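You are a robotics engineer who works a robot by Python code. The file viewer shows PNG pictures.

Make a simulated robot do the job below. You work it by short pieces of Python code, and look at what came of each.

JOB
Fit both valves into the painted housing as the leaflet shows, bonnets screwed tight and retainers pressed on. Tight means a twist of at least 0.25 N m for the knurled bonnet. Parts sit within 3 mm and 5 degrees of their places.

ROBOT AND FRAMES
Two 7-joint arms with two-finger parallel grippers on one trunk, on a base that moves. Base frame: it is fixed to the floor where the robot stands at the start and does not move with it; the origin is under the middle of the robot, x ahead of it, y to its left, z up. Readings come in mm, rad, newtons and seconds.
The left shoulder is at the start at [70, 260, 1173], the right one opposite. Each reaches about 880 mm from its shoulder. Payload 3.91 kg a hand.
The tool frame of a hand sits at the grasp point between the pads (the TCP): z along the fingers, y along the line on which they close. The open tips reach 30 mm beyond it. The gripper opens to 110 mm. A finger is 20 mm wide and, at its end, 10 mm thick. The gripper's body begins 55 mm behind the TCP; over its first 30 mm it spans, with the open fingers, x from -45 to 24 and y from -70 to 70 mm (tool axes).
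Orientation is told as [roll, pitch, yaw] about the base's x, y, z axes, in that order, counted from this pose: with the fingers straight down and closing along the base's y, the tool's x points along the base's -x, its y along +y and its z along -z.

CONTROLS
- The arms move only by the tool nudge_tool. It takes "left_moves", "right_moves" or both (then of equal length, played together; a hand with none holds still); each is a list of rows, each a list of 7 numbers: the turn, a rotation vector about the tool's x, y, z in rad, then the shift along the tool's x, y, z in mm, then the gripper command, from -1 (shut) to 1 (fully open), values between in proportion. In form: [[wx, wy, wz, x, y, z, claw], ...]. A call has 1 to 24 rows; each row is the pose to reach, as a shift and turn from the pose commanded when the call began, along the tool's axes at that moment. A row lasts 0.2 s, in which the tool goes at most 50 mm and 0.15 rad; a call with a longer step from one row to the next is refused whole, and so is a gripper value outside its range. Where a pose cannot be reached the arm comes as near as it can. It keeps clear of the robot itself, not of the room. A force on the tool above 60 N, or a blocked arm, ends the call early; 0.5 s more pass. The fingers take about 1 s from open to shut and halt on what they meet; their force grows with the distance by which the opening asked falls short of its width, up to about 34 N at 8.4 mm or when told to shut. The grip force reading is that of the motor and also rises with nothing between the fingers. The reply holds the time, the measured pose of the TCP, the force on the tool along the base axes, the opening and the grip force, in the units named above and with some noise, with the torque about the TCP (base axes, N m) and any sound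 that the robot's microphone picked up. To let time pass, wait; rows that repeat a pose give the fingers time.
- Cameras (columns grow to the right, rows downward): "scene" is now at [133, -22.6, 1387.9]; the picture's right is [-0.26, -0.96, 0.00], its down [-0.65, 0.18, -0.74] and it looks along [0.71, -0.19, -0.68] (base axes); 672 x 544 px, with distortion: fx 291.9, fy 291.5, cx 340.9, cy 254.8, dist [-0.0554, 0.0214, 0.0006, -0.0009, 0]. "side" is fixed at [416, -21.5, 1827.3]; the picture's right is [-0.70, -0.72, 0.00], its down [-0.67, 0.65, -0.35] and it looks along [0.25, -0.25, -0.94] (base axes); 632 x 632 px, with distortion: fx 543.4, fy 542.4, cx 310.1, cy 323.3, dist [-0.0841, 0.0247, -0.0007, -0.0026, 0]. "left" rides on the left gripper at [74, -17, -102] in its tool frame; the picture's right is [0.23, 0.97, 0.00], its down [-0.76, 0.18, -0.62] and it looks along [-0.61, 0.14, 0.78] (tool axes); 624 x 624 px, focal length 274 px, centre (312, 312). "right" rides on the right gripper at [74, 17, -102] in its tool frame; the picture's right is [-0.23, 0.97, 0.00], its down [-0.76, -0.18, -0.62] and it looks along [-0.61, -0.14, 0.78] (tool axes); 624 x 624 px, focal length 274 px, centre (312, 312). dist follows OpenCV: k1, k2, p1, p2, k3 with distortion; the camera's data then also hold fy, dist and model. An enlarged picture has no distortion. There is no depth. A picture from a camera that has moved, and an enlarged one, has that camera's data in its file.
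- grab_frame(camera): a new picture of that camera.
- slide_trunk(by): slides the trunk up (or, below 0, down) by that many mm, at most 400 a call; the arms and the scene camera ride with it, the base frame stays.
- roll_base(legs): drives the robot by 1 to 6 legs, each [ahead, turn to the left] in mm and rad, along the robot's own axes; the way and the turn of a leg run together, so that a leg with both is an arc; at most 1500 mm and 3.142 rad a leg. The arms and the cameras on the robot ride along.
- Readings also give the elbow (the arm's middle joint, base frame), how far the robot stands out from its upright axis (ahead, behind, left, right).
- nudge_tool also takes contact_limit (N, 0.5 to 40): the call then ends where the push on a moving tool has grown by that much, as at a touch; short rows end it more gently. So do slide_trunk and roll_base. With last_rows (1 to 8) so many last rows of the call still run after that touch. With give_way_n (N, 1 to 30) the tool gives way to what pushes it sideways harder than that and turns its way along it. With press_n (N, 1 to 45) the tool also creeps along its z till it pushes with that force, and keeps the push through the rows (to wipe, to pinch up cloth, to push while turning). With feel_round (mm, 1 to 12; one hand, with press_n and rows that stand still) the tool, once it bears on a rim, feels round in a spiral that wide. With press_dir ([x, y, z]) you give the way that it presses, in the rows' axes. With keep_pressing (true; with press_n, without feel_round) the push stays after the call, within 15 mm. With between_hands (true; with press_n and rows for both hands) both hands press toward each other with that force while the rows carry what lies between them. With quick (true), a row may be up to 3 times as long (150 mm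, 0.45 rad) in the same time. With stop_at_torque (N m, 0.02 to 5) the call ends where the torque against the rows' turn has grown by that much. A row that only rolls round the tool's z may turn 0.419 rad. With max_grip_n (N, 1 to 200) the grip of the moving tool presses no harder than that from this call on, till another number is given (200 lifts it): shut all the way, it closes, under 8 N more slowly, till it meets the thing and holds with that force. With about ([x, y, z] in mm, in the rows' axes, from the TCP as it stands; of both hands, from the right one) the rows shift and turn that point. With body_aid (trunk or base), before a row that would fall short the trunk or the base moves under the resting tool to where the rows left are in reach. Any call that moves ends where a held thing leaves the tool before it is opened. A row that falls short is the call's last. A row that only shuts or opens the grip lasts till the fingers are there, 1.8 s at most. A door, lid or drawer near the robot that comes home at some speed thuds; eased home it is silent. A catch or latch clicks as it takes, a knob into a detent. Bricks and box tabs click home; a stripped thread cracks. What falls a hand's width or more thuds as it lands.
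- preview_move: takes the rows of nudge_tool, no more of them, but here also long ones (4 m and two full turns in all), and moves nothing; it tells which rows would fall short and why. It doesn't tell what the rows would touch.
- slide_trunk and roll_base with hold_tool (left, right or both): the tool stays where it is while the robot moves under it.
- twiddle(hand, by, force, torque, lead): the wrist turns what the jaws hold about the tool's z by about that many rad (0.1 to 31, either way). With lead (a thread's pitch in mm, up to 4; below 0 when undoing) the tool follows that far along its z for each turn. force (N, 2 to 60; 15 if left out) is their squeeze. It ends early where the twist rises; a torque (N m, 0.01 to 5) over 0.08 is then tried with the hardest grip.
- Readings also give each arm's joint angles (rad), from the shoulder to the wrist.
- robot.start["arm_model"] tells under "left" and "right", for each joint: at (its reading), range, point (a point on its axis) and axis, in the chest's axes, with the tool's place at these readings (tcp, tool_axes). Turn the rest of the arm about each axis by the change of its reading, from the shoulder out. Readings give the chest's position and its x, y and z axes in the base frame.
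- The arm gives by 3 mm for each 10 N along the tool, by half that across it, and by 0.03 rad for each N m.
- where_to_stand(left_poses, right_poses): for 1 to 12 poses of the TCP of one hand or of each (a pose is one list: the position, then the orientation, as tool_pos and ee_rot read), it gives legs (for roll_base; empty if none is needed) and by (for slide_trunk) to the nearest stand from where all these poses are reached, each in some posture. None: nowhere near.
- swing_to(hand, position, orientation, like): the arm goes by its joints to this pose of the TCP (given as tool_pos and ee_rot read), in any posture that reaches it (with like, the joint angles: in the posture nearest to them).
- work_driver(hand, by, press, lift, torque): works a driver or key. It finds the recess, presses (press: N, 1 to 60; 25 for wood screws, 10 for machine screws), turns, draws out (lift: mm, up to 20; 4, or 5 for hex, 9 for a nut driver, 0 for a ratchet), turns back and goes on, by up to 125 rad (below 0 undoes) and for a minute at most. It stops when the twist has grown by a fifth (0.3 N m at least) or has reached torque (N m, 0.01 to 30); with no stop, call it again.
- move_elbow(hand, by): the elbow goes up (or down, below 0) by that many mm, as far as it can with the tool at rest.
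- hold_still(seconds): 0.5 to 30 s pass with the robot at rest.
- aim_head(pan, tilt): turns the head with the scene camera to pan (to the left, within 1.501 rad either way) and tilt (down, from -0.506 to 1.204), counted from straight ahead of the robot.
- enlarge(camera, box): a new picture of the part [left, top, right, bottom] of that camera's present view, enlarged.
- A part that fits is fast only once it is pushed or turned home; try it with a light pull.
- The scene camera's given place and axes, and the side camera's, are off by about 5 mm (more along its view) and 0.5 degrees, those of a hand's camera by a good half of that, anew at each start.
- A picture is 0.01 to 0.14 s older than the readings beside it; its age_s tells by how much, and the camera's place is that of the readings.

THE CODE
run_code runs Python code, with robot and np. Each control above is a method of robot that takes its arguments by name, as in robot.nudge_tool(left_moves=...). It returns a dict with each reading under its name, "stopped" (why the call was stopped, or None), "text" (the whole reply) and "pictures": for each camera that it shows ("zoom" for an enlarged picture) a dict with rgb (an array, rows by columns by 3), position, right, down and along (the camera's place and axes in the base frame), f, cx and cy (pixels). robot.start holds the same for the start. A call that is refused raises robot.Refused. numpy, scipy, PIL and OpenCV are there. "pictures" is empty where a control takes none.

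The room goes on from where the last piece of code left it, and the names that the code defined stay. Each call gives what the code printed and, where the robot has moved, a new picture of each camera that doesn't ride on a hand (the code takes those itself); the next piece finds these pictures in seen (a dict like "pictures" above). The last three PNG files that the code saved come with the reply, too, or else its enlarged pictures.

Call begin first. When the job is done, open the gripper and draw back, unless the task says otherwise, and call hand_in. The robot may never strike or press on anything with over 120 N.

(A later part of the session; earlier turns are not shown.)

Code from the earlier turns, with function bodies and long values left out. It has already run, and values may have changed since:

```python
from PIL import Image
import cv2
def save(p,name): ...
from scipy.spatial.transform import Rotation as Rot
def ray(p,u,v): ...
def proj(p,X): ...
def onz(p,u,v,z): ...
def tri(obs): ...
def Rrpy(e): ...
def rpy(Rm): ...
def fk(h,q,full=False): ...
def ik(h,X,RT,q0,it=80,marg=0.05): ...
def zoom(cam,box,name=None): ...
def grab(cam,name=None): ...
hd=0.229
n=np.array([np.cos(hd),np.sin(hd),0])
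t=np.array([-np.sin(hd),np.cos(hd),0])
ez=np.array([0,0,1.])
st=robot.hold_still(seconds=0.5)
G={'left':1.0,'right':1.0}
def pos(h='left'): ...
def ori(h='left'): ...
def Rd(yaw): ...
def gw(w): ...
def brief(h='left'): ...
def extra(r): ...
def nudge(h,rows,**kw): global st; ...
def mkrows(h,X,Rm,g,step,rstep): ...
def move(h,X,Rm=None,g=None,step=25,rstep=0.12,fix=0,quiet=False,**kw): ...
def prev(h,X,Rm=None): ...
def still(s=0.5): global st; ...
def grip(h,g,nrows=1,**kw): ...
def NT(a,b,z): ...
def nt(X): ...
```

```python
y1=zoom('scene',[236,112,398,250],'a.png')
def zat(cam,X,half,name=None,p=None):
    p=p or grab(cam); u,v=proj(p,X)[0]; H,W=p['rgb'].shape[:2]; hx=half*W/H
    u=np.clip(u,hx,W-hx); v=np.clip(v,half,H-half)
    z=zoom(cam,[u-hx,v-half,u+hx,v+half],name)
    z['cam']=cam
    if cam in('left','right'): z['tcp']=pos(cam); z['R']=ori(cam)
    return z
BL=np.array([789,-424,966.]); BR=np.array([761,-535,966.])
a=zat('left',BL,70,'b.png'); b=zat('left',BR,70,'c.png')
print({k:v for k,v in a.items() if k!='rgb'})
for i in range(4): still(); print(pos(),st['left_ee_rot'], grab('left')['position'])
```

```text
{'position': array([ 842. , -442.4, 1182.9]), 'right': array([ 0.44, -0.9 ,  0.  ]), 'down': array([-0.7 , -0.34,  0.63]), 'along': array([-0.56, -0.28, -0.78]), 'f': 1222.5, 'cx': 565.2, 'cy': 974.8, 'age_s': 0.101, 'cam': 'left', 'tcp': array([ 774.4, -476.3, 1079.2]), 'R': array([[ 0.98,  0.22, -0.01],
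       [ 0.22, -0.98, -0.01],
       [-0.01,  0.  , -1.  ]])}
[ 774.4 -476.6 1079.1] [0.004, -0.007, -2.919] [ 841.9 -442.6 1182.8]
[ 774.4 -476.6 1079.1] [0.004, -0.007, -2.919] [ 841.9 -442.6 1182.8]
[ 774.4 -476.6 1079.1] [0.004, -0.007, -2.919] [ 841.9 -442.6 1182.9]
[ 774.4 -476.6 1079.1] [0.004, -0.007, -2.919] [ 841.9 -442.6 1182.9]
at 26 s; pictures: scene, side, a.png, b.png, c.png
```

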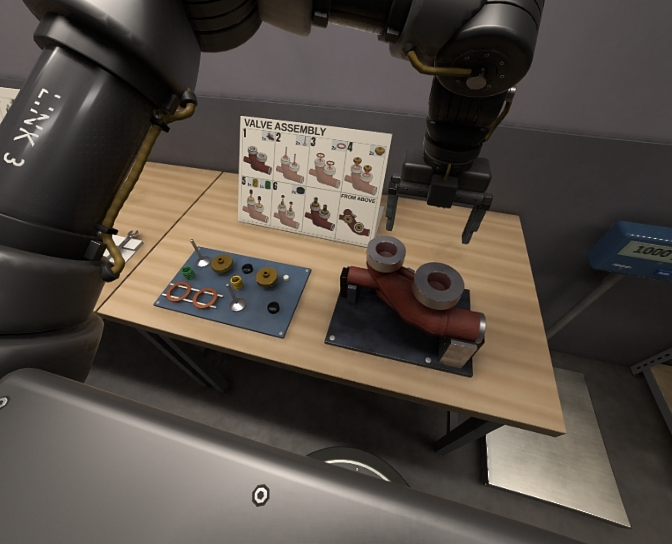

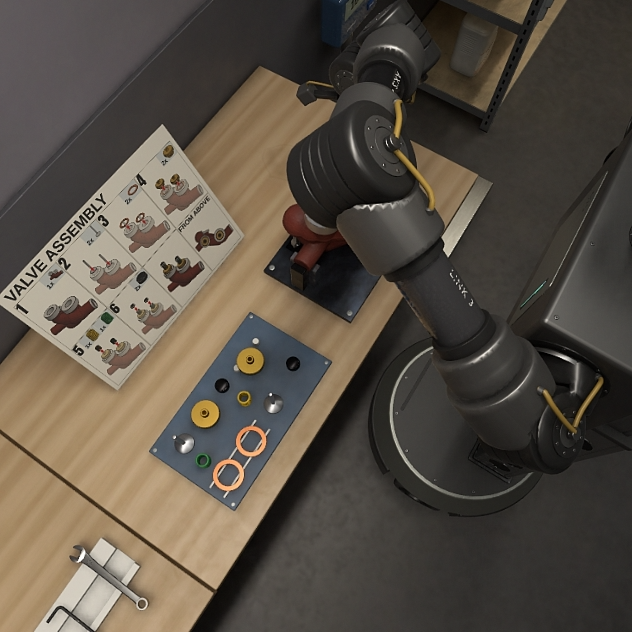

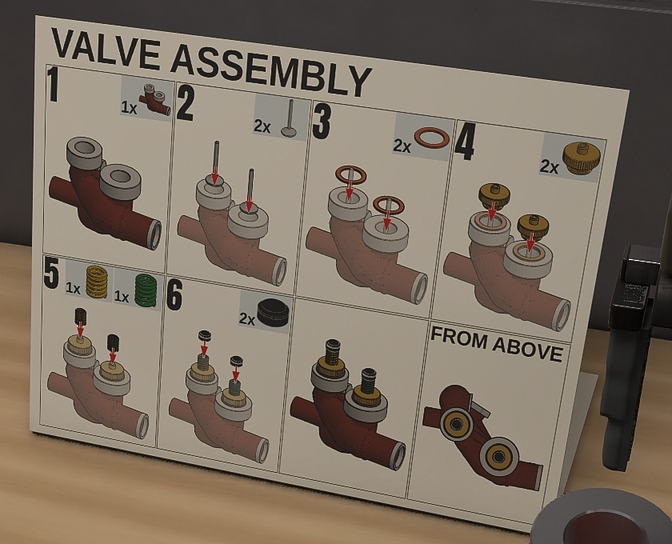

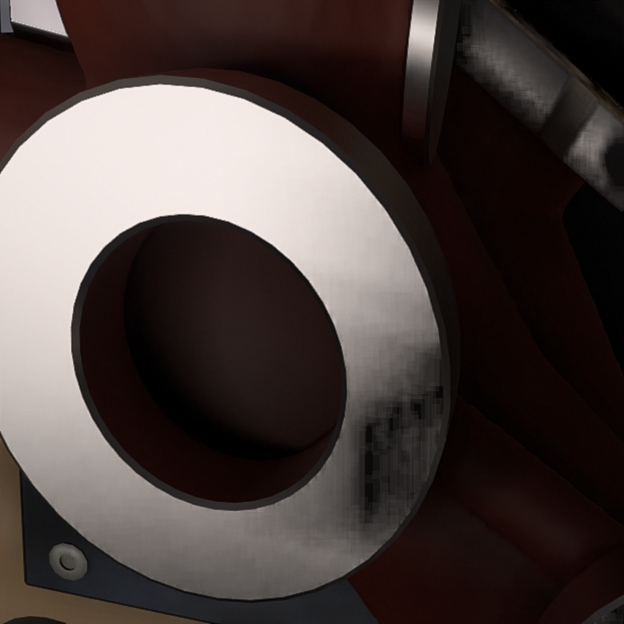

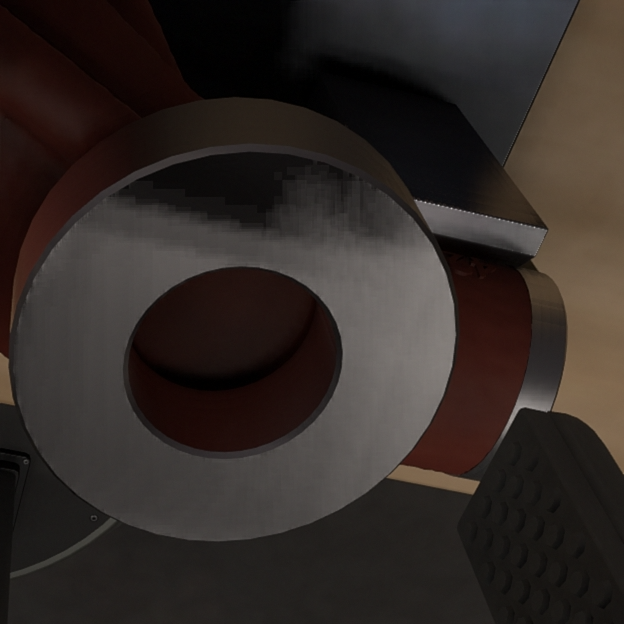

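```python
BL=onz(a,208,362,966); BR=onz(b,232,362,966); print(BL,BR,nt(BL),nt(BR))
VL=[a];VR=[b]
mid=(BL+BR)/2
def look2(X,yaw):
    move('left',X,Rd(yaw)); still()
    p=grab('left')
    for B,V in((BL,VL),(BR,VR)):
        u,v=proj(p,B)[0]
        if 50<u<574 and 40<v<330: V.append(zat('left',B,75,p=p))
look2(BL+[0,0,75],np.pi)
look2(BL+[0,0,75],np.pi+1.4)
look2(BR+[0,0,75],np.pi+1.4)
look2(BR+[0,0,75],np.pi)
look2(BR+[0,0,75],np.pi-1.5)
look2(BL+[0,0,75],np.pi-1.5)
def mont(ims,name,cols=3,sz=400):
    ims=[cv2.resize(np.asarray(i['rgb'] if isinstance(i,dict) else i).astype(np.uint8),(sz,sz),interpolation=cv2.INTER_AREA) for i in ims]
    while len(ims)%cols: ims.append(np.zeros_like(ims[0]))
    Image.fromarray(np.vstack([np.hstack(ims[i:i+cols]) for i in range(0,len(ims),cols)])).save(name)
mont(VL,'a.png');mont(VR,'b.png')
```

```text
[ 774.69 -411.16  966.  ] [ 744.51 -526.61  966.  ] [ 661.13 -576.29  966.  ] [ 605.53 -681.87  966.  ]
  >> left joints allow a turn about the tool's z of: [3.316, -2.967]
left pos [ 774.3 -410.7 1042.5] rot [0.002, 0.003, -2.909] F [-0.8, 0.6, 0.4] M [0.0, -0.02, 0.01] w 109.9 gf 0.0 stop None
  >> left joints allow a turn about the tool's z of: [4.712, -1.571]
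left pos [ 775.4 -411.1 1040.6] rot [0.0, 0.007, -1.515] F [0.1, -0.2, -1.0] M [-0.01, -0.02, -0.02] w 109.9 gf 0.1 stop None
  >> left joints allow a turn about the tool's z of: [3.316, -1.396]
left pos [ 743.1 -526.1 1041.2] rot [0.003, 0.002, -1.513] F [-0.6, 0.3, -0.3] M [0.02, -0.01, 0.01] w 109.9 gf 0.1 stop None
  >> left joints allow a turn about the tool's z of: [1.745, -2.793]
left pos [ 745.2 -525.4 1040.9] rot [0.005, 0.0, -2.915] F [-0.4, 0.3, 0.9] M [0.0, -0.02, 0.0] w 109.9 gf 0.1 stop None
  >> left joints allow a turn about the tool's z of: [0.524, -4.363]
left pos [ 742.8 -529.5 1042. ] rot [0.002, -0.004, 1.872] F [0.3, 0.1, -0.2] M [-0.01, 0.0, 0.02] w 109.9 gf 0.1 stop None
  >> left joints allow a turn about the tool's z of: [1.745, -4.538]
left pos [ 776.  -411.1 1039. ] rot [0.002, -0.002, 1.875] F [0.6, 0.3, 0.1] M [-0.03, 0.01, 0.01] w 109.9 gf 0.0 stop None
at 42 s; pictures: scene, side, a.png, b.png
```

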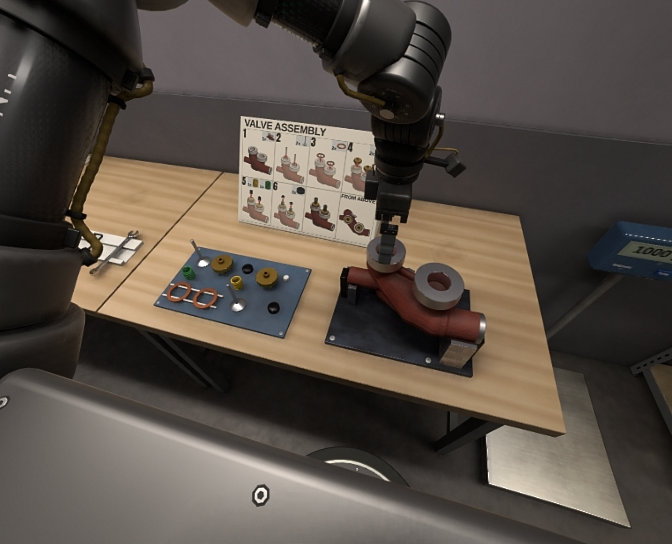

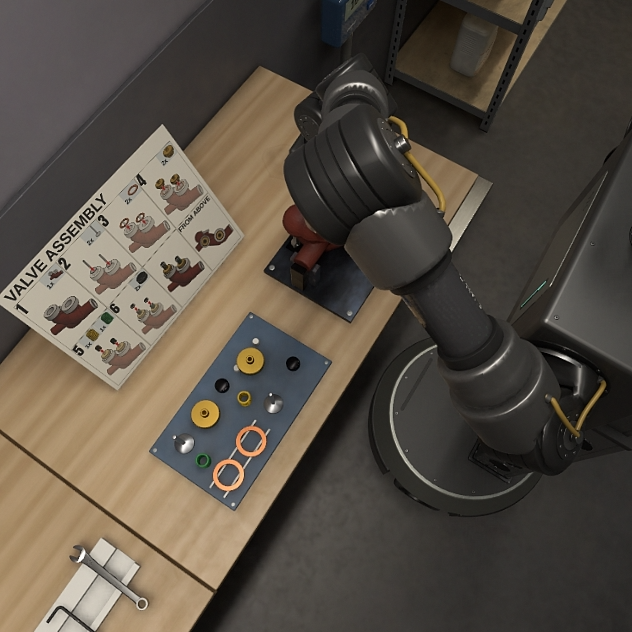

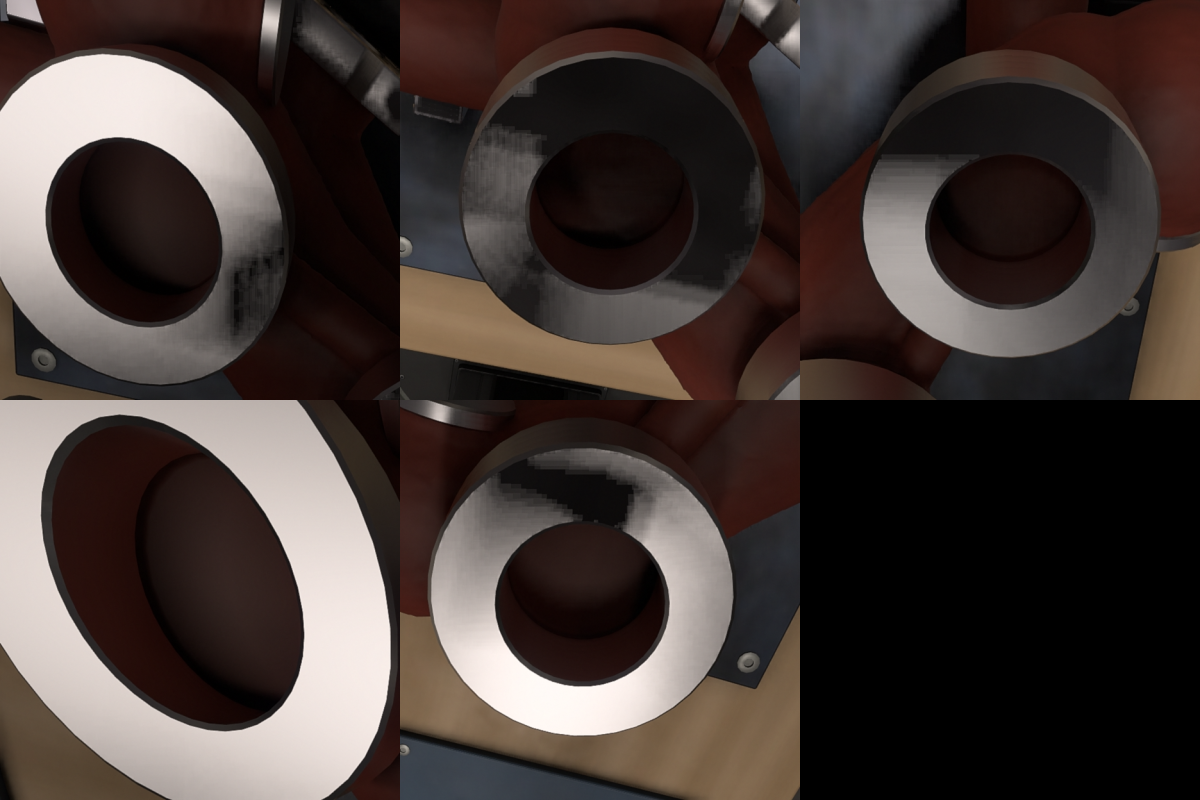

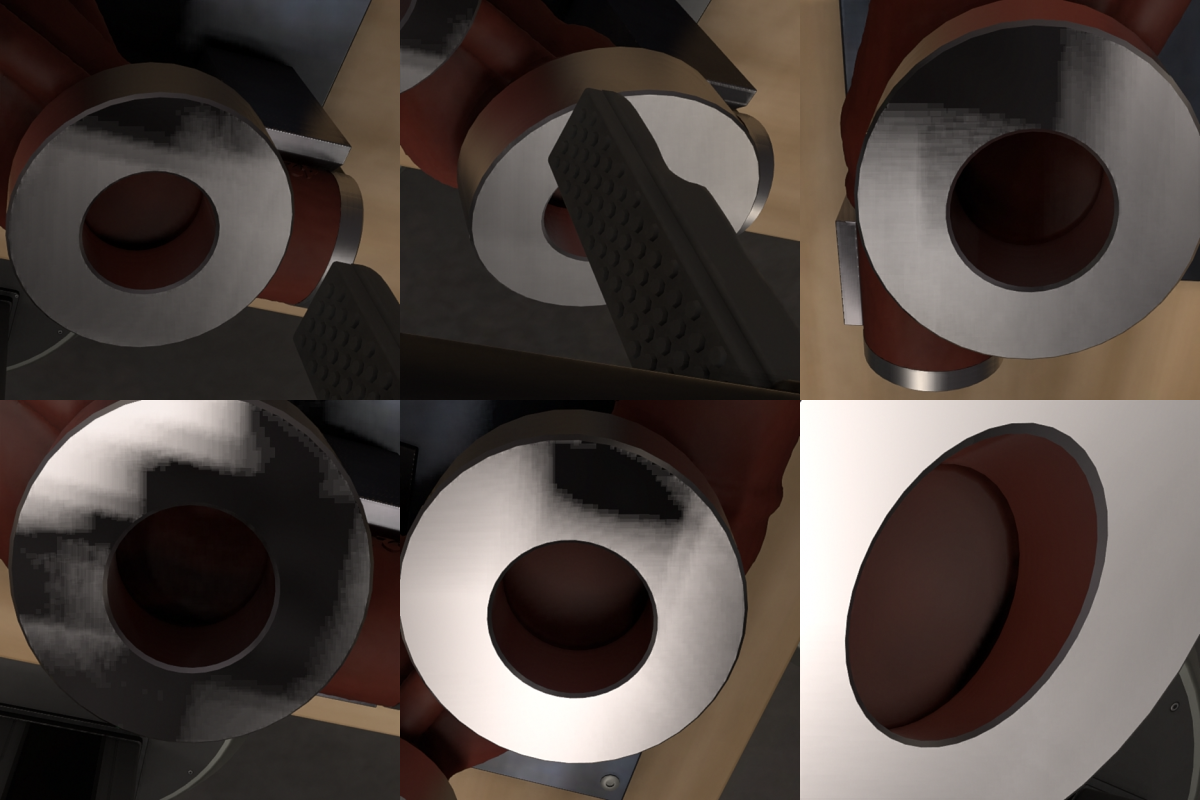

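```python
from scipy.optimize import least_squares
from scipy.ndimage import map_coordinates, gaussian_filter
CC={'left':np.zeros(6),'right':np.zeros(6),'scene':np.zeros(6),'side':np.zeros(6)}
def cor(p,c=None):
    if p.get('corrected'): return p
    c=CC[p['cam']] if c is None else c
    A=np.stack([p['right'],p['down'],p['along']],1).astype(float)
    U,_,Vt=np.linalg.svd(A); A=U@Vt
    q=dict(p); q['position']=np.array(p['position'])+A@c[:3]
    A2=A@Rot.from_rotvec(c[3:]/1000).as_matrix(); q['right'],q['down'],q['along']=A2.T; q['corrected']=True
    return q
def circ(C,r,N=90,ax=None,a0=0,a1=2*np.pi):
    a=np.linspace(a0,a1,N,endpoint=False)
    if ax is None: e1,e2=np.array([1.,0,0]),np.array([0,1.,0])
    else:
        ax=ax/np.linalg.norm(ax); e1=np.array([1.,0,0])-ax*ax[0]; e1/=np.linalg.norm(e1); e2=np.cross(ax,e1)
    return np.array(C)+r*(np.cos(a)[:,None]*e1+np.sin(a)[:,None]*e2)
def gray(p):
    if 'g' not in p: p['g']=gaussian_filter(np.asarray(p['rgb']).astype(float).mean(2),0.8)
    return p['g']
def edges(p,C,r,sign,win,img=None,N=120,thr=3,**kw):
    g=gray(p) if img is None else img; q=cor(p)
    u=proj(q,circ(C,r,N,**kw)); u2=proj(q,circ(C,r+0.5,N,**kw)); d=u2-u; d/=np.linalg.norm(d,axis=1)[:,None]
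    s=np.arange(-win,win+.01,0.25); out=[]
    for a,b in zip(u,d):
        P=a+s[:,None]*b
        if P.min()<2 or P[:,0].max()>g.shape[1]-3 or P[:,1].max()>g.shape[0]-3: continue
        v=map_coordinates(g,[P[:,1]-0.5,P[:,0]-0.5],order=1); gr=np.gradient(v)*4
        gr=np.abs(gr) if sign==0 else gr*sign
        gr=gaussian_filter(gr,2); i=gr.argmax()
        if gr[i]>thr and 0<i<len(s)-1: out.append(P[i])
    return np.array(out).reshape(-1,2)
def backz(q,uv,z):
    d=np.array(q['along'])+((uv[:,0]-q['cx'])/q['f'])[:,None]*np.array(q['right'])+((uv[:,1]-q['cy'])/q['f'])[:,None]*np.array(q['down'])
    o=np.array(q['position']); return o+d*((z-o[2])/d[:,2])[:,None]
def coarse(p,C,rs,signs,rad=8,img=None,stp=0.5):
    g=gray(p) if img is None else img; q=cor(p); best=(-1e9,None)
    for dx in np.arange(-rad,rad+.1,stp):
        for dy in np.arange(-rad,rad+.1,stp):
            c=np.array(C)+[dx,dy,0]; sc=0
            for r,sg in zip(rs,signs):
                a=proj(q,circ(c,r+0.6,40)); b=proj(q,circ(c,r-0.6,40))
                dv=map_coordinates(g,[a[:,1],a[:,0]],order=1,mode='nearest')-map_coordinates(g,[b[:,1],b[:,0]],order=1,mode='nearest')
                sc+=np.tanh((np.abs(dv) if sg==0 else sg*dv)/20).sum()
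            if sc>best[0]: best=(sc,c)
    return best[1]
def fit1(p,uv,C,r,fixr=False):
    X=backz(cor(p),uv,C[2])[:,:2]
    f=lambda x:np.linalg.norm(X-x[:2],axis=1)-(r if fixr else x[2])
    s=least_squares(f,[C[0],C[1],r],loss='cauchy',f_scale=0.15)
    return np.array([s.x[0],s.x[1],C[2]]),s.x[2],np.abs(s.fun)<0.3
def draw(p,circs=(),pts=(),name=None,gain=1.0):
    im=np.ascontiguousarray(np.clip(np.asarray(p['rgb']).astype(float)*gain,0,255).astype(np.uint8)); q=cor(p)
    for c in circs:
        for u in proj(q,circ(*c[:2],N=72,ax=c[2] if len(c)>2 else None)):
            if np.all(np.abs(u)<5000): cv2.circle(im,(int(u[0]),int(u[1])),1,(0,255,255),-1)
    for u in pts: cv2.circle(im,(int(u[0]),int(u[1])),1,(255,0,255),-1)
    if name: Image.fromarray(im).save(name)
    return im
print(np.linalg.norm(onz(a,72,340,966)-onz(a,346,385,966)))
obs=[];ims=[]
for k,(B,V) in enumerate(((BL,VL),(BR,VR))):
    for i,p in enumerate(V):
        if k==1 and i==1: continue
        c=coarse(p,B,[22],[1]); r=22
        for win in(10,4):
            uv=edges(p,c,r,1,win); c,r,ok=fit1(p,uv,c,r)
        print(k,i,c,round(r,2),ok.sum(),len(ok)); obs.append((k,p,uv[ok])); ims.append(draw(p,pts=uv[ok]))
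mont(ims,'a.png',4,350)
```

```text
43.73058377539169
0 0 [ 773.29 -411.99  966.  ] 22.07 120 120
0 1 [ 771.95 -415.88  966.  ] 21.27 91 91
0 2 [ 780.18 -420.04  966.  ] 22.43 94 96
0 3 [ 774.54 -407.38  966.  ] 22.28 120 120
0 4 [ 777.2  -406.53  966.  ] 22.3 113 114
1 0 [ 743.31 -527.41  966.  ] 22.17 120 120
1 2 [ 753.86 -528.53  966.  ] 22.48 115 115
1 3 [ 745.31 -523.15  966.  ] 21.63 63 86
1 4 [ 747.26 -516.96  966.  ] 22.31 120 120
1 5 [ 747.68 -522.97  966.  ] 22.28 120 120
at 42 s; pictures: a.png
```

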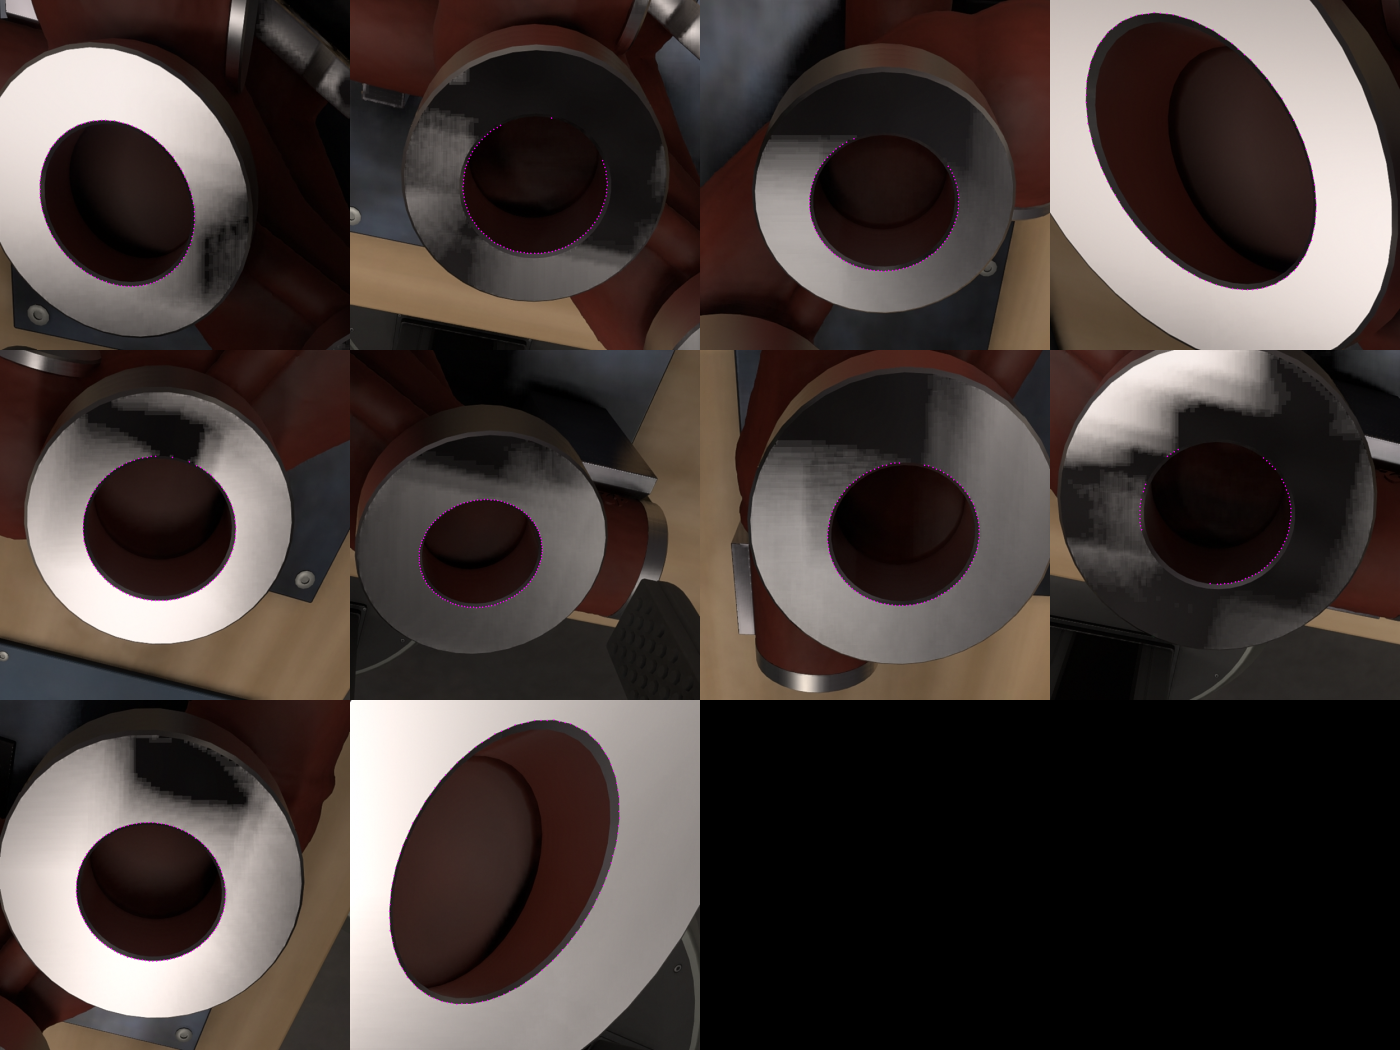

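```python
good=[o for j,o in enumerate(obs) if j not in(1,7)]
def res(x,det=False):
    out=[]
    for k,p,uv in good:
        C=x[6+3*k:9+3*k]; X=backz(cor(p,x[:6]),uv,C[2])
        out.append((np.linalg.norm(X[:,:2]-C[:2],axis=1)-x[12]))
    if det: return out
    return np.r_[np.concatenate(out)/0.2/5,x[:3]/2,x[3:6]/4]
s=least_squares(res,np.r_[np.zeros(6),BL,BR,22],loss='soft_l1')
print(s.x,[round(float(np.std(e)),2) for e in res(s.x,True)])
print(np.sqrt(np.diag(np.linalg.inv(s.jac.T@s.jac))))
```

```text
[   0.19    0.99   -0.36   14.11   -0.12    7.87  779.37 -412.7   976.74  750.71 -522.7   976.07   21.03] [0.33, 0.75, 0.43, 0.51, 0.25, 0.96, 0.86, 0.27]
[0.44 1.36 1.7  1.83 1.95 1.63 0.11 0.11 2.18 0.12 0.11 2.17 0.05]
at 42 s; pictures: none, as the robot has not moved
```

```python
for k,p,uv in good:
    C=s.x[6+3*k:9+3*k]; X=backz(cor(p,s.x[:6]),uv,C[2])[:,:2]
    f=least_squares(lambda x:np.linalg.norm(X-x[:2],axis=1)-x[2],[C[0],C[1],21])
    A=np.stack([p['right'],p['down'],p['along']],1)
    print(k,f.x[:2]-C[:2],round(f.x[2],2),round(f.fun.std(),3),'tcp',p['tcp'],'yaw',round(rpy(p['R'])[2],2),'cam in tool',p['R'].T@(p['position']-p['tcp']),np.round(p['R'].T@p['along'],4).tolist(),p['f'],p['cx'],p['cy'])
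def res2(x,det=False):
    out=[]
    for k,p,uv in good:
        C=x[6+3*k:9+3*k]; q=cor(p,x[:6]); q['f']=q['f']*(1+x[13]/100); X=backz(q,uv,C[2])
        out.append((np.linalg.norm(X[:,:2]-C[:2],axis=1)-x[12]))
    if det: return out
    return np.r_[np.concatenate(out)/0.2/5,x[:3]/2,x[3:6]/4]
s2=least_squares(res2,np.r_[np.zeros(6),BL,BR,22,0],loss='soft_l1')
print(s2.x,[round(float(np.std(e)),2) for e in res2(s2.x,True)])
```

```text
0 [ 0.19 -0.42] 20.94 0.041 tcp [ 774.4 -476.3 1079.2] yaw -2.92 cam in tool [  72.69  -17.72 -104.28] [-0.6048, 0.141, 0.7838] 1222.5 565.2 974.8
0 [-0.92 -0.4 ] 21.01 0.042 tcp [ 775.6 -411.2 1040.5] yaw -1.51 cam in tool [  74.19  -18.83 -103.08] [-0.608, 0.1412, 0.7813] 1141.0 307.8 623.2
0 [-0.11  0.6 ] 20.98 0.064 tcp [ 745.1 -525.5 1040.8] yaw -2.91 cam in tool [  72.1   -16.97 -103.09] [-0.6048, 0.1432, 0.7834] 1141.0 1062.5 1250.5
0 [0.7  0.05] 20.87 0.048 tcp [ 776. -411. 1039.] yaw 1.88 cam in tool [  73.31  -19.06 -103.87] [-0.608, 0.1401, 0.7815] 1141.0 291.2 624.8
1 [-0.34  0.02] 21.0 0.051 tcp [ 774.4 -476.3 1079.2] yaw -2.92 cam in tool [  72.69  -17.72 -104.28] [-0.6048, 0.141, 0.7838] 1222.5 70.0 555.4
1 [1.28 0.33] 21.14 0.051 tcp [ 743.2 -526.1 1041.1] yaw -1.51 cam in tool [  73.48  -17.88 -103.78] [-0.6075, 0.1426, 0.7814] 1141.0 303.3 627.7
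1 [-0.93 -0.79] 20.93 0.057 tcp [ 743.  -529.4 1042. ] yaw 1.88 cam in tool [  74.9   -16.78 -101.57] [-0.6079, 0.1417, 0.7813] 1141.0 333.6 614.4
1 [0.12 0.35] 21.21 0.054 tcp [ 776. -411. 1039.] yaw 1.88 cam in tool [  73.31  -19.06 -103.87] [-0.608, 0.1401, 0.7815] 1141.0 -442.6 1297.9
[   0.23    1.5     0.25   13.16   -0.47    7.8   779.39 -412.59  977.61  750.73 -522.71  976.99   21.07   -1.15] [0.25, 0.79, 0.42, 0.52, 0.21, 0.95, 0.83, 0.3]
at 42 s; pictures: none, as the robot has not moved
```

```python
def mount(h):
    sg=1 if h=='left' else -1
    al=np.array([-0.607,0.1415*sg,0.7818]); al/=np.linalg.norm(al)
    ri=np.cross(al,[0,0,1.]); ri/=np.linalg.norm(ri)
    return np.array([74,-17.*sg,-102]),np.stack([ri,np.cross(al,ri),al],1)
print(mount('left'),mount('right'))
def cor_t(p,c):
    o,A=mount(p['cam']); A=p['R']@A; q=dict(p)
    q['position']=p['tcp']+p['R']@o+A@c[:3]
    q['right'],q['down'],q['along']=(A@Rot.from_rotvec(c[3:]/1000).as_matrix()).T; q['corrected']=True
    return q
def res3(x,det=False):
    out=[]
    for k,p,uv in good:
        C=x[6+3*k:9+3*k]; X=backz(cor_t(p,x[:6]),uv,C[2])
        out.append((np.linalg.norm(X[:,:2]-C[:2],axis=1)-x[12]))
    if det: return out
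    return np.r_[np.concatenate(out)/0.2/5,x[:3]/2,x[3:6]/4]
s3=least_squares(res3,np.r_[np.zeros(6),BL,BR,22],loss='soft_l1')
print(s3.x,[round(float(np.std(e)),2) for e in res3(s3.x,True)])
```

```text
(array([  74.,  -17., -102.]), array([[ 0.23, -0.76, -0.61],
       [ 0.97,  0.18,  0.14],
       [-0.  , -0.62,  0.78]])) (array([  74.,   17., -102.]), array([[-0.23, -0.76, -0.61],
       [ 0.97, -0.18, -0.14],
       [ 0.  , -0.62,  0.78]]))
[  -1.3     0.47    0.48    7.01    1.22    8.24  779.43 -413.47  977.88  750.96 -521.47  977.75   20.63] [0.45, 0.24, 0.66, 0.2, 0.1, 0.2, 0.27, 0.43]
at 42 s; pictures: none, as the robot has not moved
```

```python
_cor0=cor
def cor(p,c=None):
    if p.get('corrected'): return p
    c=CC[p['cam']] if c is None else c
    return cor_t(p,c) if p['cam'] in('left','right') else _cor0(p,c)
CC['left']=s3.x[:6].copy(); BL=s3.x[6:9].copy(); BR=s3.x[9:12].copy()
def grab(cam,name=None):
    r=robot.grab_frame(camera=cam); p=r['pictures'][cam]; p['cam']=cam
    if cam in('left','right'): p['tcp']=pos(cam); p['R']=ori(cam)
    if name: save(p,name)
    return p
def zat(cam,X,half,name=None,p=None):
    p=p or grab(cam); u,v=proj(cor(p),X)[0]; H,W=p['rgb'].shape[:2]; hx=half*W/H
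    u=np.clip(u,hx,W-hx); v=np.clip(v,half,H-half)
    z=zoom(cam,[u-hx,v-half,u+hx,v+half],name); z['cam']=cam
    if cam in('left','right'): z['tcp']=pos(cam); z['R']=ori(cam)
    return z
move('left',BR+33*n+[0,0,70],Rd(np.pi),g=-1)
move('left',BR+33*n+[0,0,40],Rd(np.pi),fix=1)
zf=zat('left',pos()+[0,0,-30],60,'a.png')
move('left',pos()+[0,0,-18],None,step=1,contact_limit=2.5)
still(); brief()
zf2=zat('scene',pos()+[0,0,-30],46,'b.png')
move('left',pos()+[0,0,60],None)
```

```text
>> left joints allow a turn about the tool's z of: [2.094, -2.967]
left pos [ 783.5 -513.2 1049.4] rot [0.001, -0.003, -2.914] F [-0.4, -0.2, 0.3] M [0.01, -0.04, -0.04] w 0.1 gf 26.4 stop None
  >> left joints allow a turn about the tool's z of: [2.094, -2.967]
  >> left joints allow a turn about the tool's z of: [2.094, -2.967]
left pos [ 784.2 -513.9 1017.8] rot [0.001, -0.003, -2.916] F [-0.1, 0.4, 0.1] M [0.0, 0.03, 0.03] w 0.1 gf 26.6 stop None
  >> left joints allow a turn about the tool's z of: [2.269, -2.967] | stopped in row 16 (left hand): the force on the tool changed by as much as was asked; the commanded pose now lies on the row's line, as far along as the tool got
left pos [ 784.2 -512.6 1006.2] rot [0.001, -0.003, -2.916] F [0.2, 1.2, 0.4] M [-0.01, -0.02, -0.01] w 0.1 gf 26.3 stop stopped in row 16 (left hand): the force on the tool changed by as much as was asked; the commanded pose now lies on the row's line, as far along as the tool got
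left pos [ 784.2 -512.6 1006.2] rot [0.001, -0.003, -2.916] F [-0.4, 0.3, 0.8] M [-0.04, 0.0, -0.03] w 0.1 gf 26.0 stop None
  >> left joints allow a turn about the tool's z of: [2.094, -2.967]
left pos [ 782.9 -512.5 1064.4] rot [0.001, -0.003, -2.916] F [-0.4, 0.1, -0.4] M [0.0, -0.01, 0.0] w 0.1 gf 26.2 stop None
at 52 s; pictures: scene, side, a.png, b.png
```

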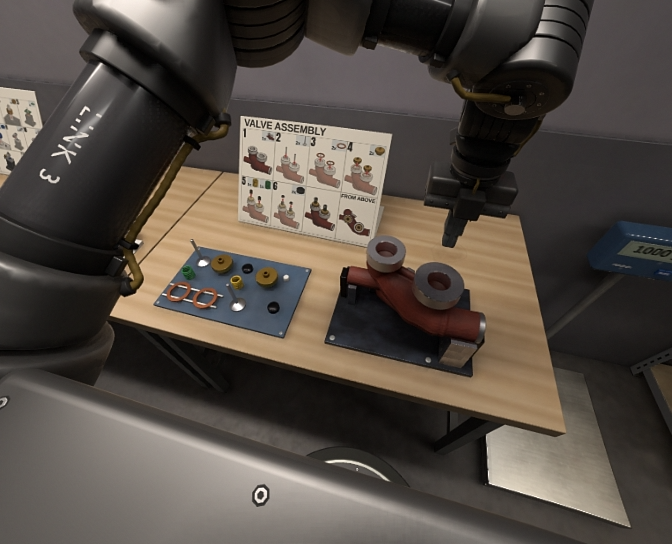

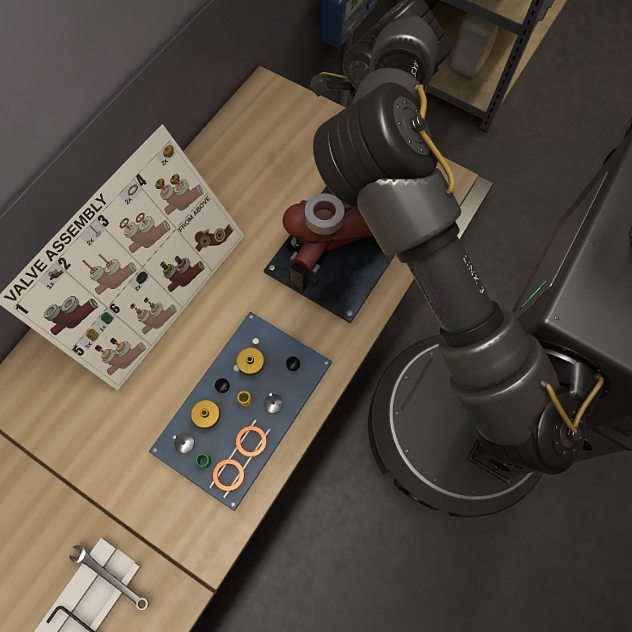

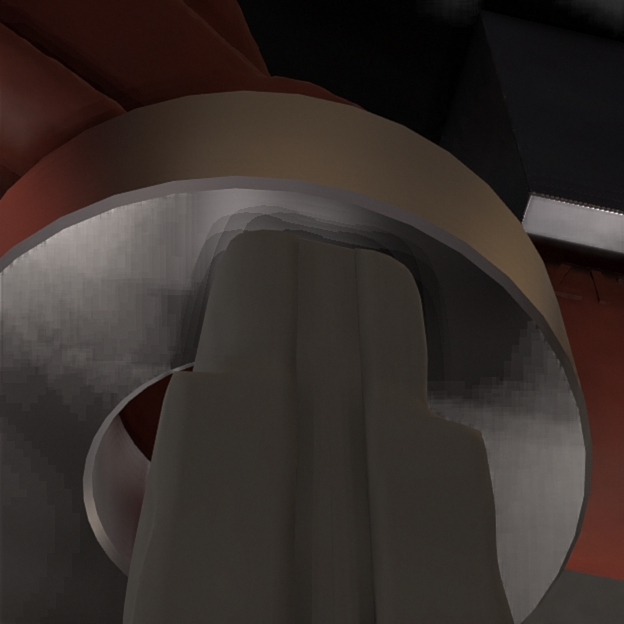

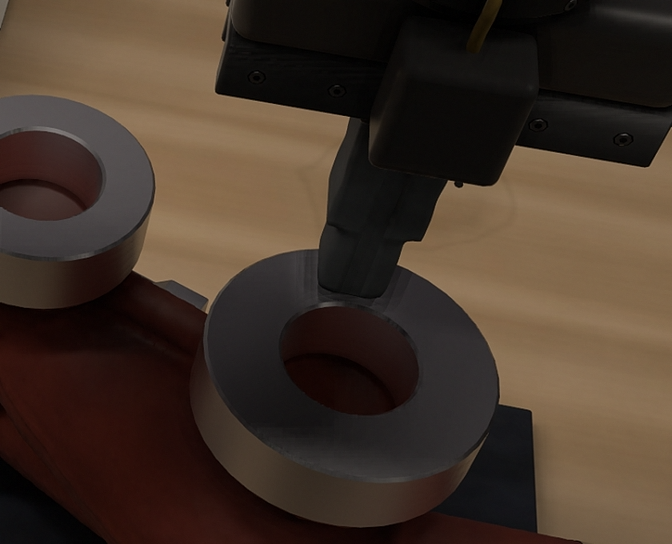

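```python
def extra(r):
    keys=('clock','left_','right_','trunk travel','robot x','stands out','chest ','head pan','left joints allow','right joints allow')
    s=[l for l in r['text'].split('\n') if not l.startswith(keys)]
    if s: print('  >>',' | '.join(s))
def res4(x,det=False):
    out=[]
    for k,p,uv in good:
        C=x[6+3*k:9+3*k]; X=backz(cor_t(p,x[:6]),uv,C[2])
        out.append((np.linalg.norm(X[:,:2]-C[:2],axis=1)-x[12]))
    if det: return out
    return np.r_[np.concatenate(out)/0.2/5,x[:3]/2,x[3:6]/4,(x[11]-976.3)/0.2,(x[8]-x[11])/0.2]
s4=least_squares(res4,s3.x,loss='soft_l1'); print(s4.x)
CC['left']=s4.x[:6].copy(); BL=s4.x[6:9].copy(); BR=s4.x[9:12].copy()
move('left',NT(650,-400,1070),Rd(np.pi),g=1)
move('left',NT(620,-290,950),Rd(np.pi)); still()
T1=grab('left','a.png')
move('left',NT(620,-140,950),Rd(np.pi)); still()
T2=grab('left','b.png')
print(st['left_joint angles'],st['left_elbow'],st['chest position'])
```

```text
[  -1.35   -0.43    1.61    7.09    1.37    8.43  779.43 -413.46  976.36  750.97 -521.47  976.31   20.64]
left pos [ 723.5 -242.1 1071. ] rot [0.001, -0.003, -2.908] F [0.2, 1.0, -0.4] M [-0.02, 0.0, 0.03] w 109.9 gf 0.1 stop None
left pos [ 668.  -143.5  948.3] rot [-0.001, 0.007, -2.911] F [0.3, 1.3, -0.4] M [-0.02, -0.01, 0.0] w 109.9 gf 0.0 stop None
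left pos [636.9   3.9 951.3] rot [0.003, 0.0, -2.914] F [0.6, -0.1, -0.5] M [-0.01, 0.0, 0.02] w 109.9 gf 0.0 stop None
[2.185, 1.037, -2.347, 1.857, -1.265, 0.222, -0.84] [411.8, 55.6, 1278.2] [296.6, -560.5, 1173.6]
at 59 s; pictures: scene, side, a.png, b.png
```

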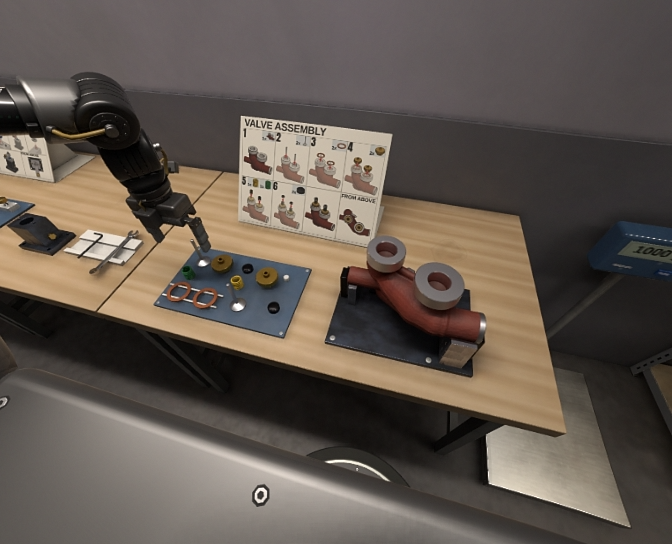

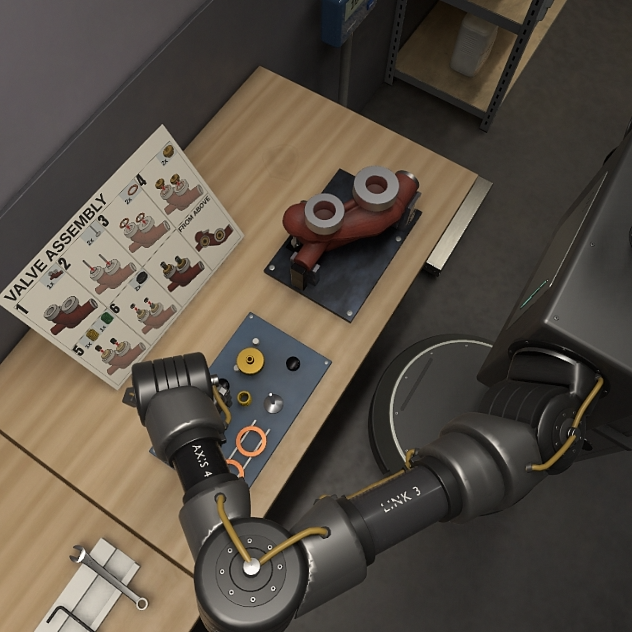

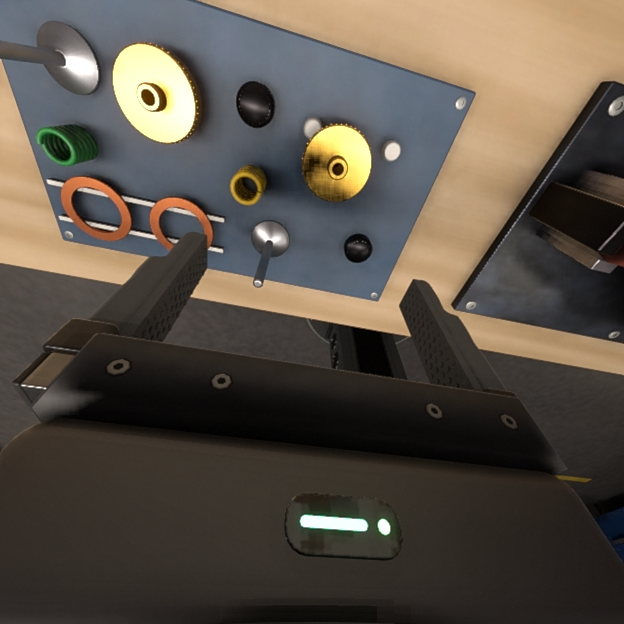

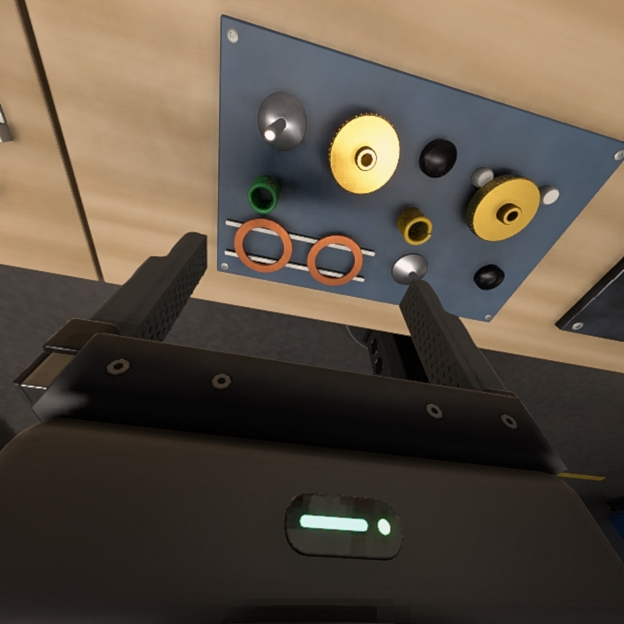

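```python
q1,q2=cor(T1),cor(T2)
P={}
for k,(a,b) in {'screwB':((461,103),(620,155)),'screwC':((374,296),(489,318)),'screwD':((69,235),(224,267)),'bon1':((148,97),(366,159)),'bon2':((338,168),(511,215)),'ret1':((255,104),(438,158)),'ret2':((358,247),(489,277)),'yel':((246,187),(417,230)),'grn':((56,147),(262,198)),'g1':((96,208),(263,245)),'g2':((181,226),(335,260)),'v2base':((270,238),(409,269)),'v1base':((69,58),(282,122)),'peg1':((392,151),(551,196)),'peg2':((312,127),(482,176))}.items():
    X,e=tri([(q1,*a),(q2,*b)]); P[k]=X; print(k,X,nt(X),e)
zv=zat('left',P['v1base']+[0,0,20],55,'a.png')
zb=zat('left',P['bon1']+[0,0,-10],55,'b.png')
zg=zat('left',(P['g1']+P['g2'])/2,85,'c.png')
```

```text
screwB [ 783.3  -212.85  789.96] [ 714.53 -385.11  789.96] [0.56, 0.56]
screwC [ 607.72 -251.52  792.52] [ 534.76 -382.91  792.52] [0.06, 0.06]
screwD [532.3   60.33 783.98] [532.1  -62.07 783.98] [0.36, 0.36]
bon1 [689.88 -14.07 821.49] [ 668.68 -170.31  821.49] [0.36, 0.36]
bon2 [ 707.7  -145.83  822.16] [ 656.12 -302.67  822.16] [0.26, 0.26]
ret1 [714.77 -74.05 793.93] [ 679.3  -234.37  793.93] [0.35, 0.35]
ret2 [ 650.84 -203.    794.42] [ 587.76 -345.44  794.42] [0.29, 0.29]
yel [662.1  -87.57 813.68] [ 624.93 -235.59  813.68] [0.07, 0.07]
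grn [628.12  46.24 814.4 ] [622.22 -97.56 814.4 ] [0.18, 0.18]
g1 [579.52  30.91 793.85] [ 571.41 -101.46  793.85] [0.12, 0.12]
g2 [596.71 -41.51 795.32] [ 571.7  -175.88  795.32] [0.18, 0.18]
v2base [ 619.28 -121.18  789.14] [ 575.61 -258.59  789.14] [0.2, 0.2]
v1base [681.23  52.06 787.38] [ 675.26 -103.94  787.38] [0.14, 0.14]
peg1 [ 734.72 -181.87  799.94] [ 674.25 -343.9   799.94] [0.64, 0.64]
peg2 [ 720.61 -118.25  793.31] [ 674.96 -278.74  793.31] [0.46, 0.46]
at 59 s; pictures: a.png, b.png, c.png
```

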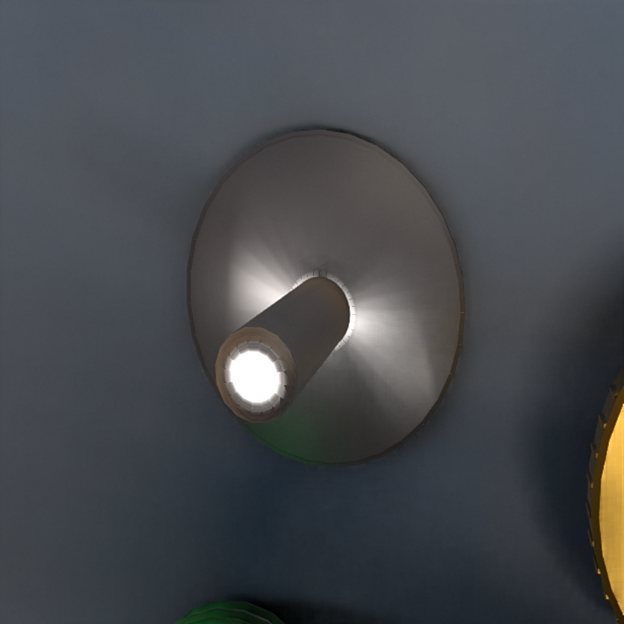

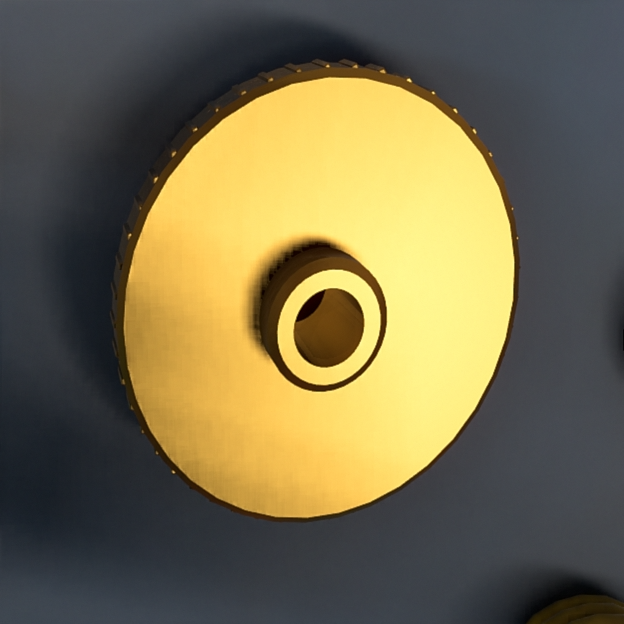

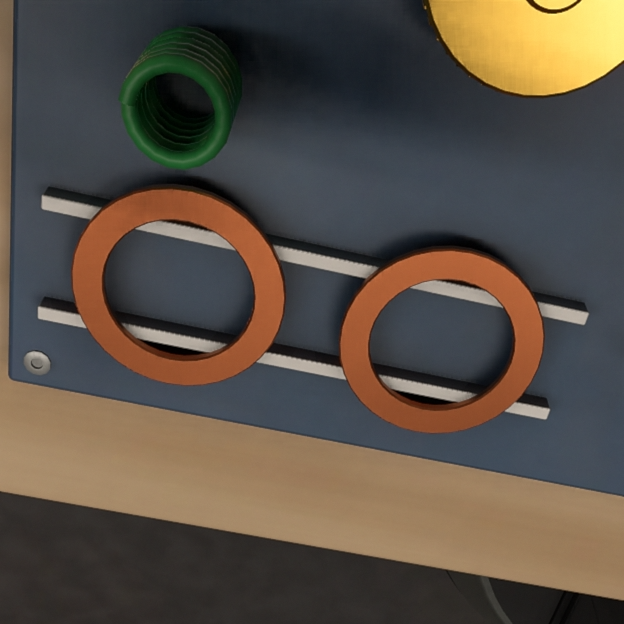

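```python
V1=P['v1base'].copy(); V2=P['v2base'].copy()
views={}
def shot(key,X,half,name=None):
    z=zat('left',X,half,name); views.setdefault(key,[]).append(z); return z
move('left',[V1[0],V1[1],935],Rd(np.pi)); still()
shot('v1',[V1[0],V1[1],835],65)
move('left',[V1[0],V1[1],935],Rd(np.pi/2)); still()
shot('v1',[V1[0],V1[1],835],65)
move('left',[V2[0],V2[1],935],Rd(np.pi/2)); still()
shot('v2',[V2[0],V2[1],835],65)
move('left',[V2[0],V2[1],935],Rd(np.pi)); still()
shot('v2',[V2[0],V2[1],835],65)
mont(views['v1'],'a.png',2,624); mont(views['v2'],'b.png',2,624)
ims=[draw(p,[(C,20.64),(C-[0,0,1],19.7),(C-[0,0,20],19.7),(C-[0,0,25],19.7),(C-[0,0,30],19.7)],gain=2) for p,C in((VL[3],BL),(VR[5],BR))]
mont(ims,'c.png',2,624)
```

```text
left pos [681.6  52.7 936.3] rot [0.003, -0.002, -2.914] F [0.7, 0.9, 0.1] M [-0.01, -0.01, -0.01] w 109.9 gf 0.1 stop None
left pos [680.2  50.6 935.5] rot [0.004, -0.001, 1.801] F [0.3, 0.3, 1.1] M [0.0, 0.03, 0.0] w 109.9 gf 0.0 stop None
left pos [ 619.3 -120.9  932.9] rot [0.001, -0.008, 1.795] F [-0.1, -0.1, -0.4] M [0.04, 0.01, 0.0] w 109.9 gf 0.1 stop None
left pos [ 618.2 -120.3  934. ] rot [0.0, 0.0, -2.915] F [-0.4, -1.0, 0.5] M [0.02, -0.01, -0.01] w 109.9 gf 0.1 stop None
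at 71 s; pictures: scene, side, a.png, b.png, c.png
```

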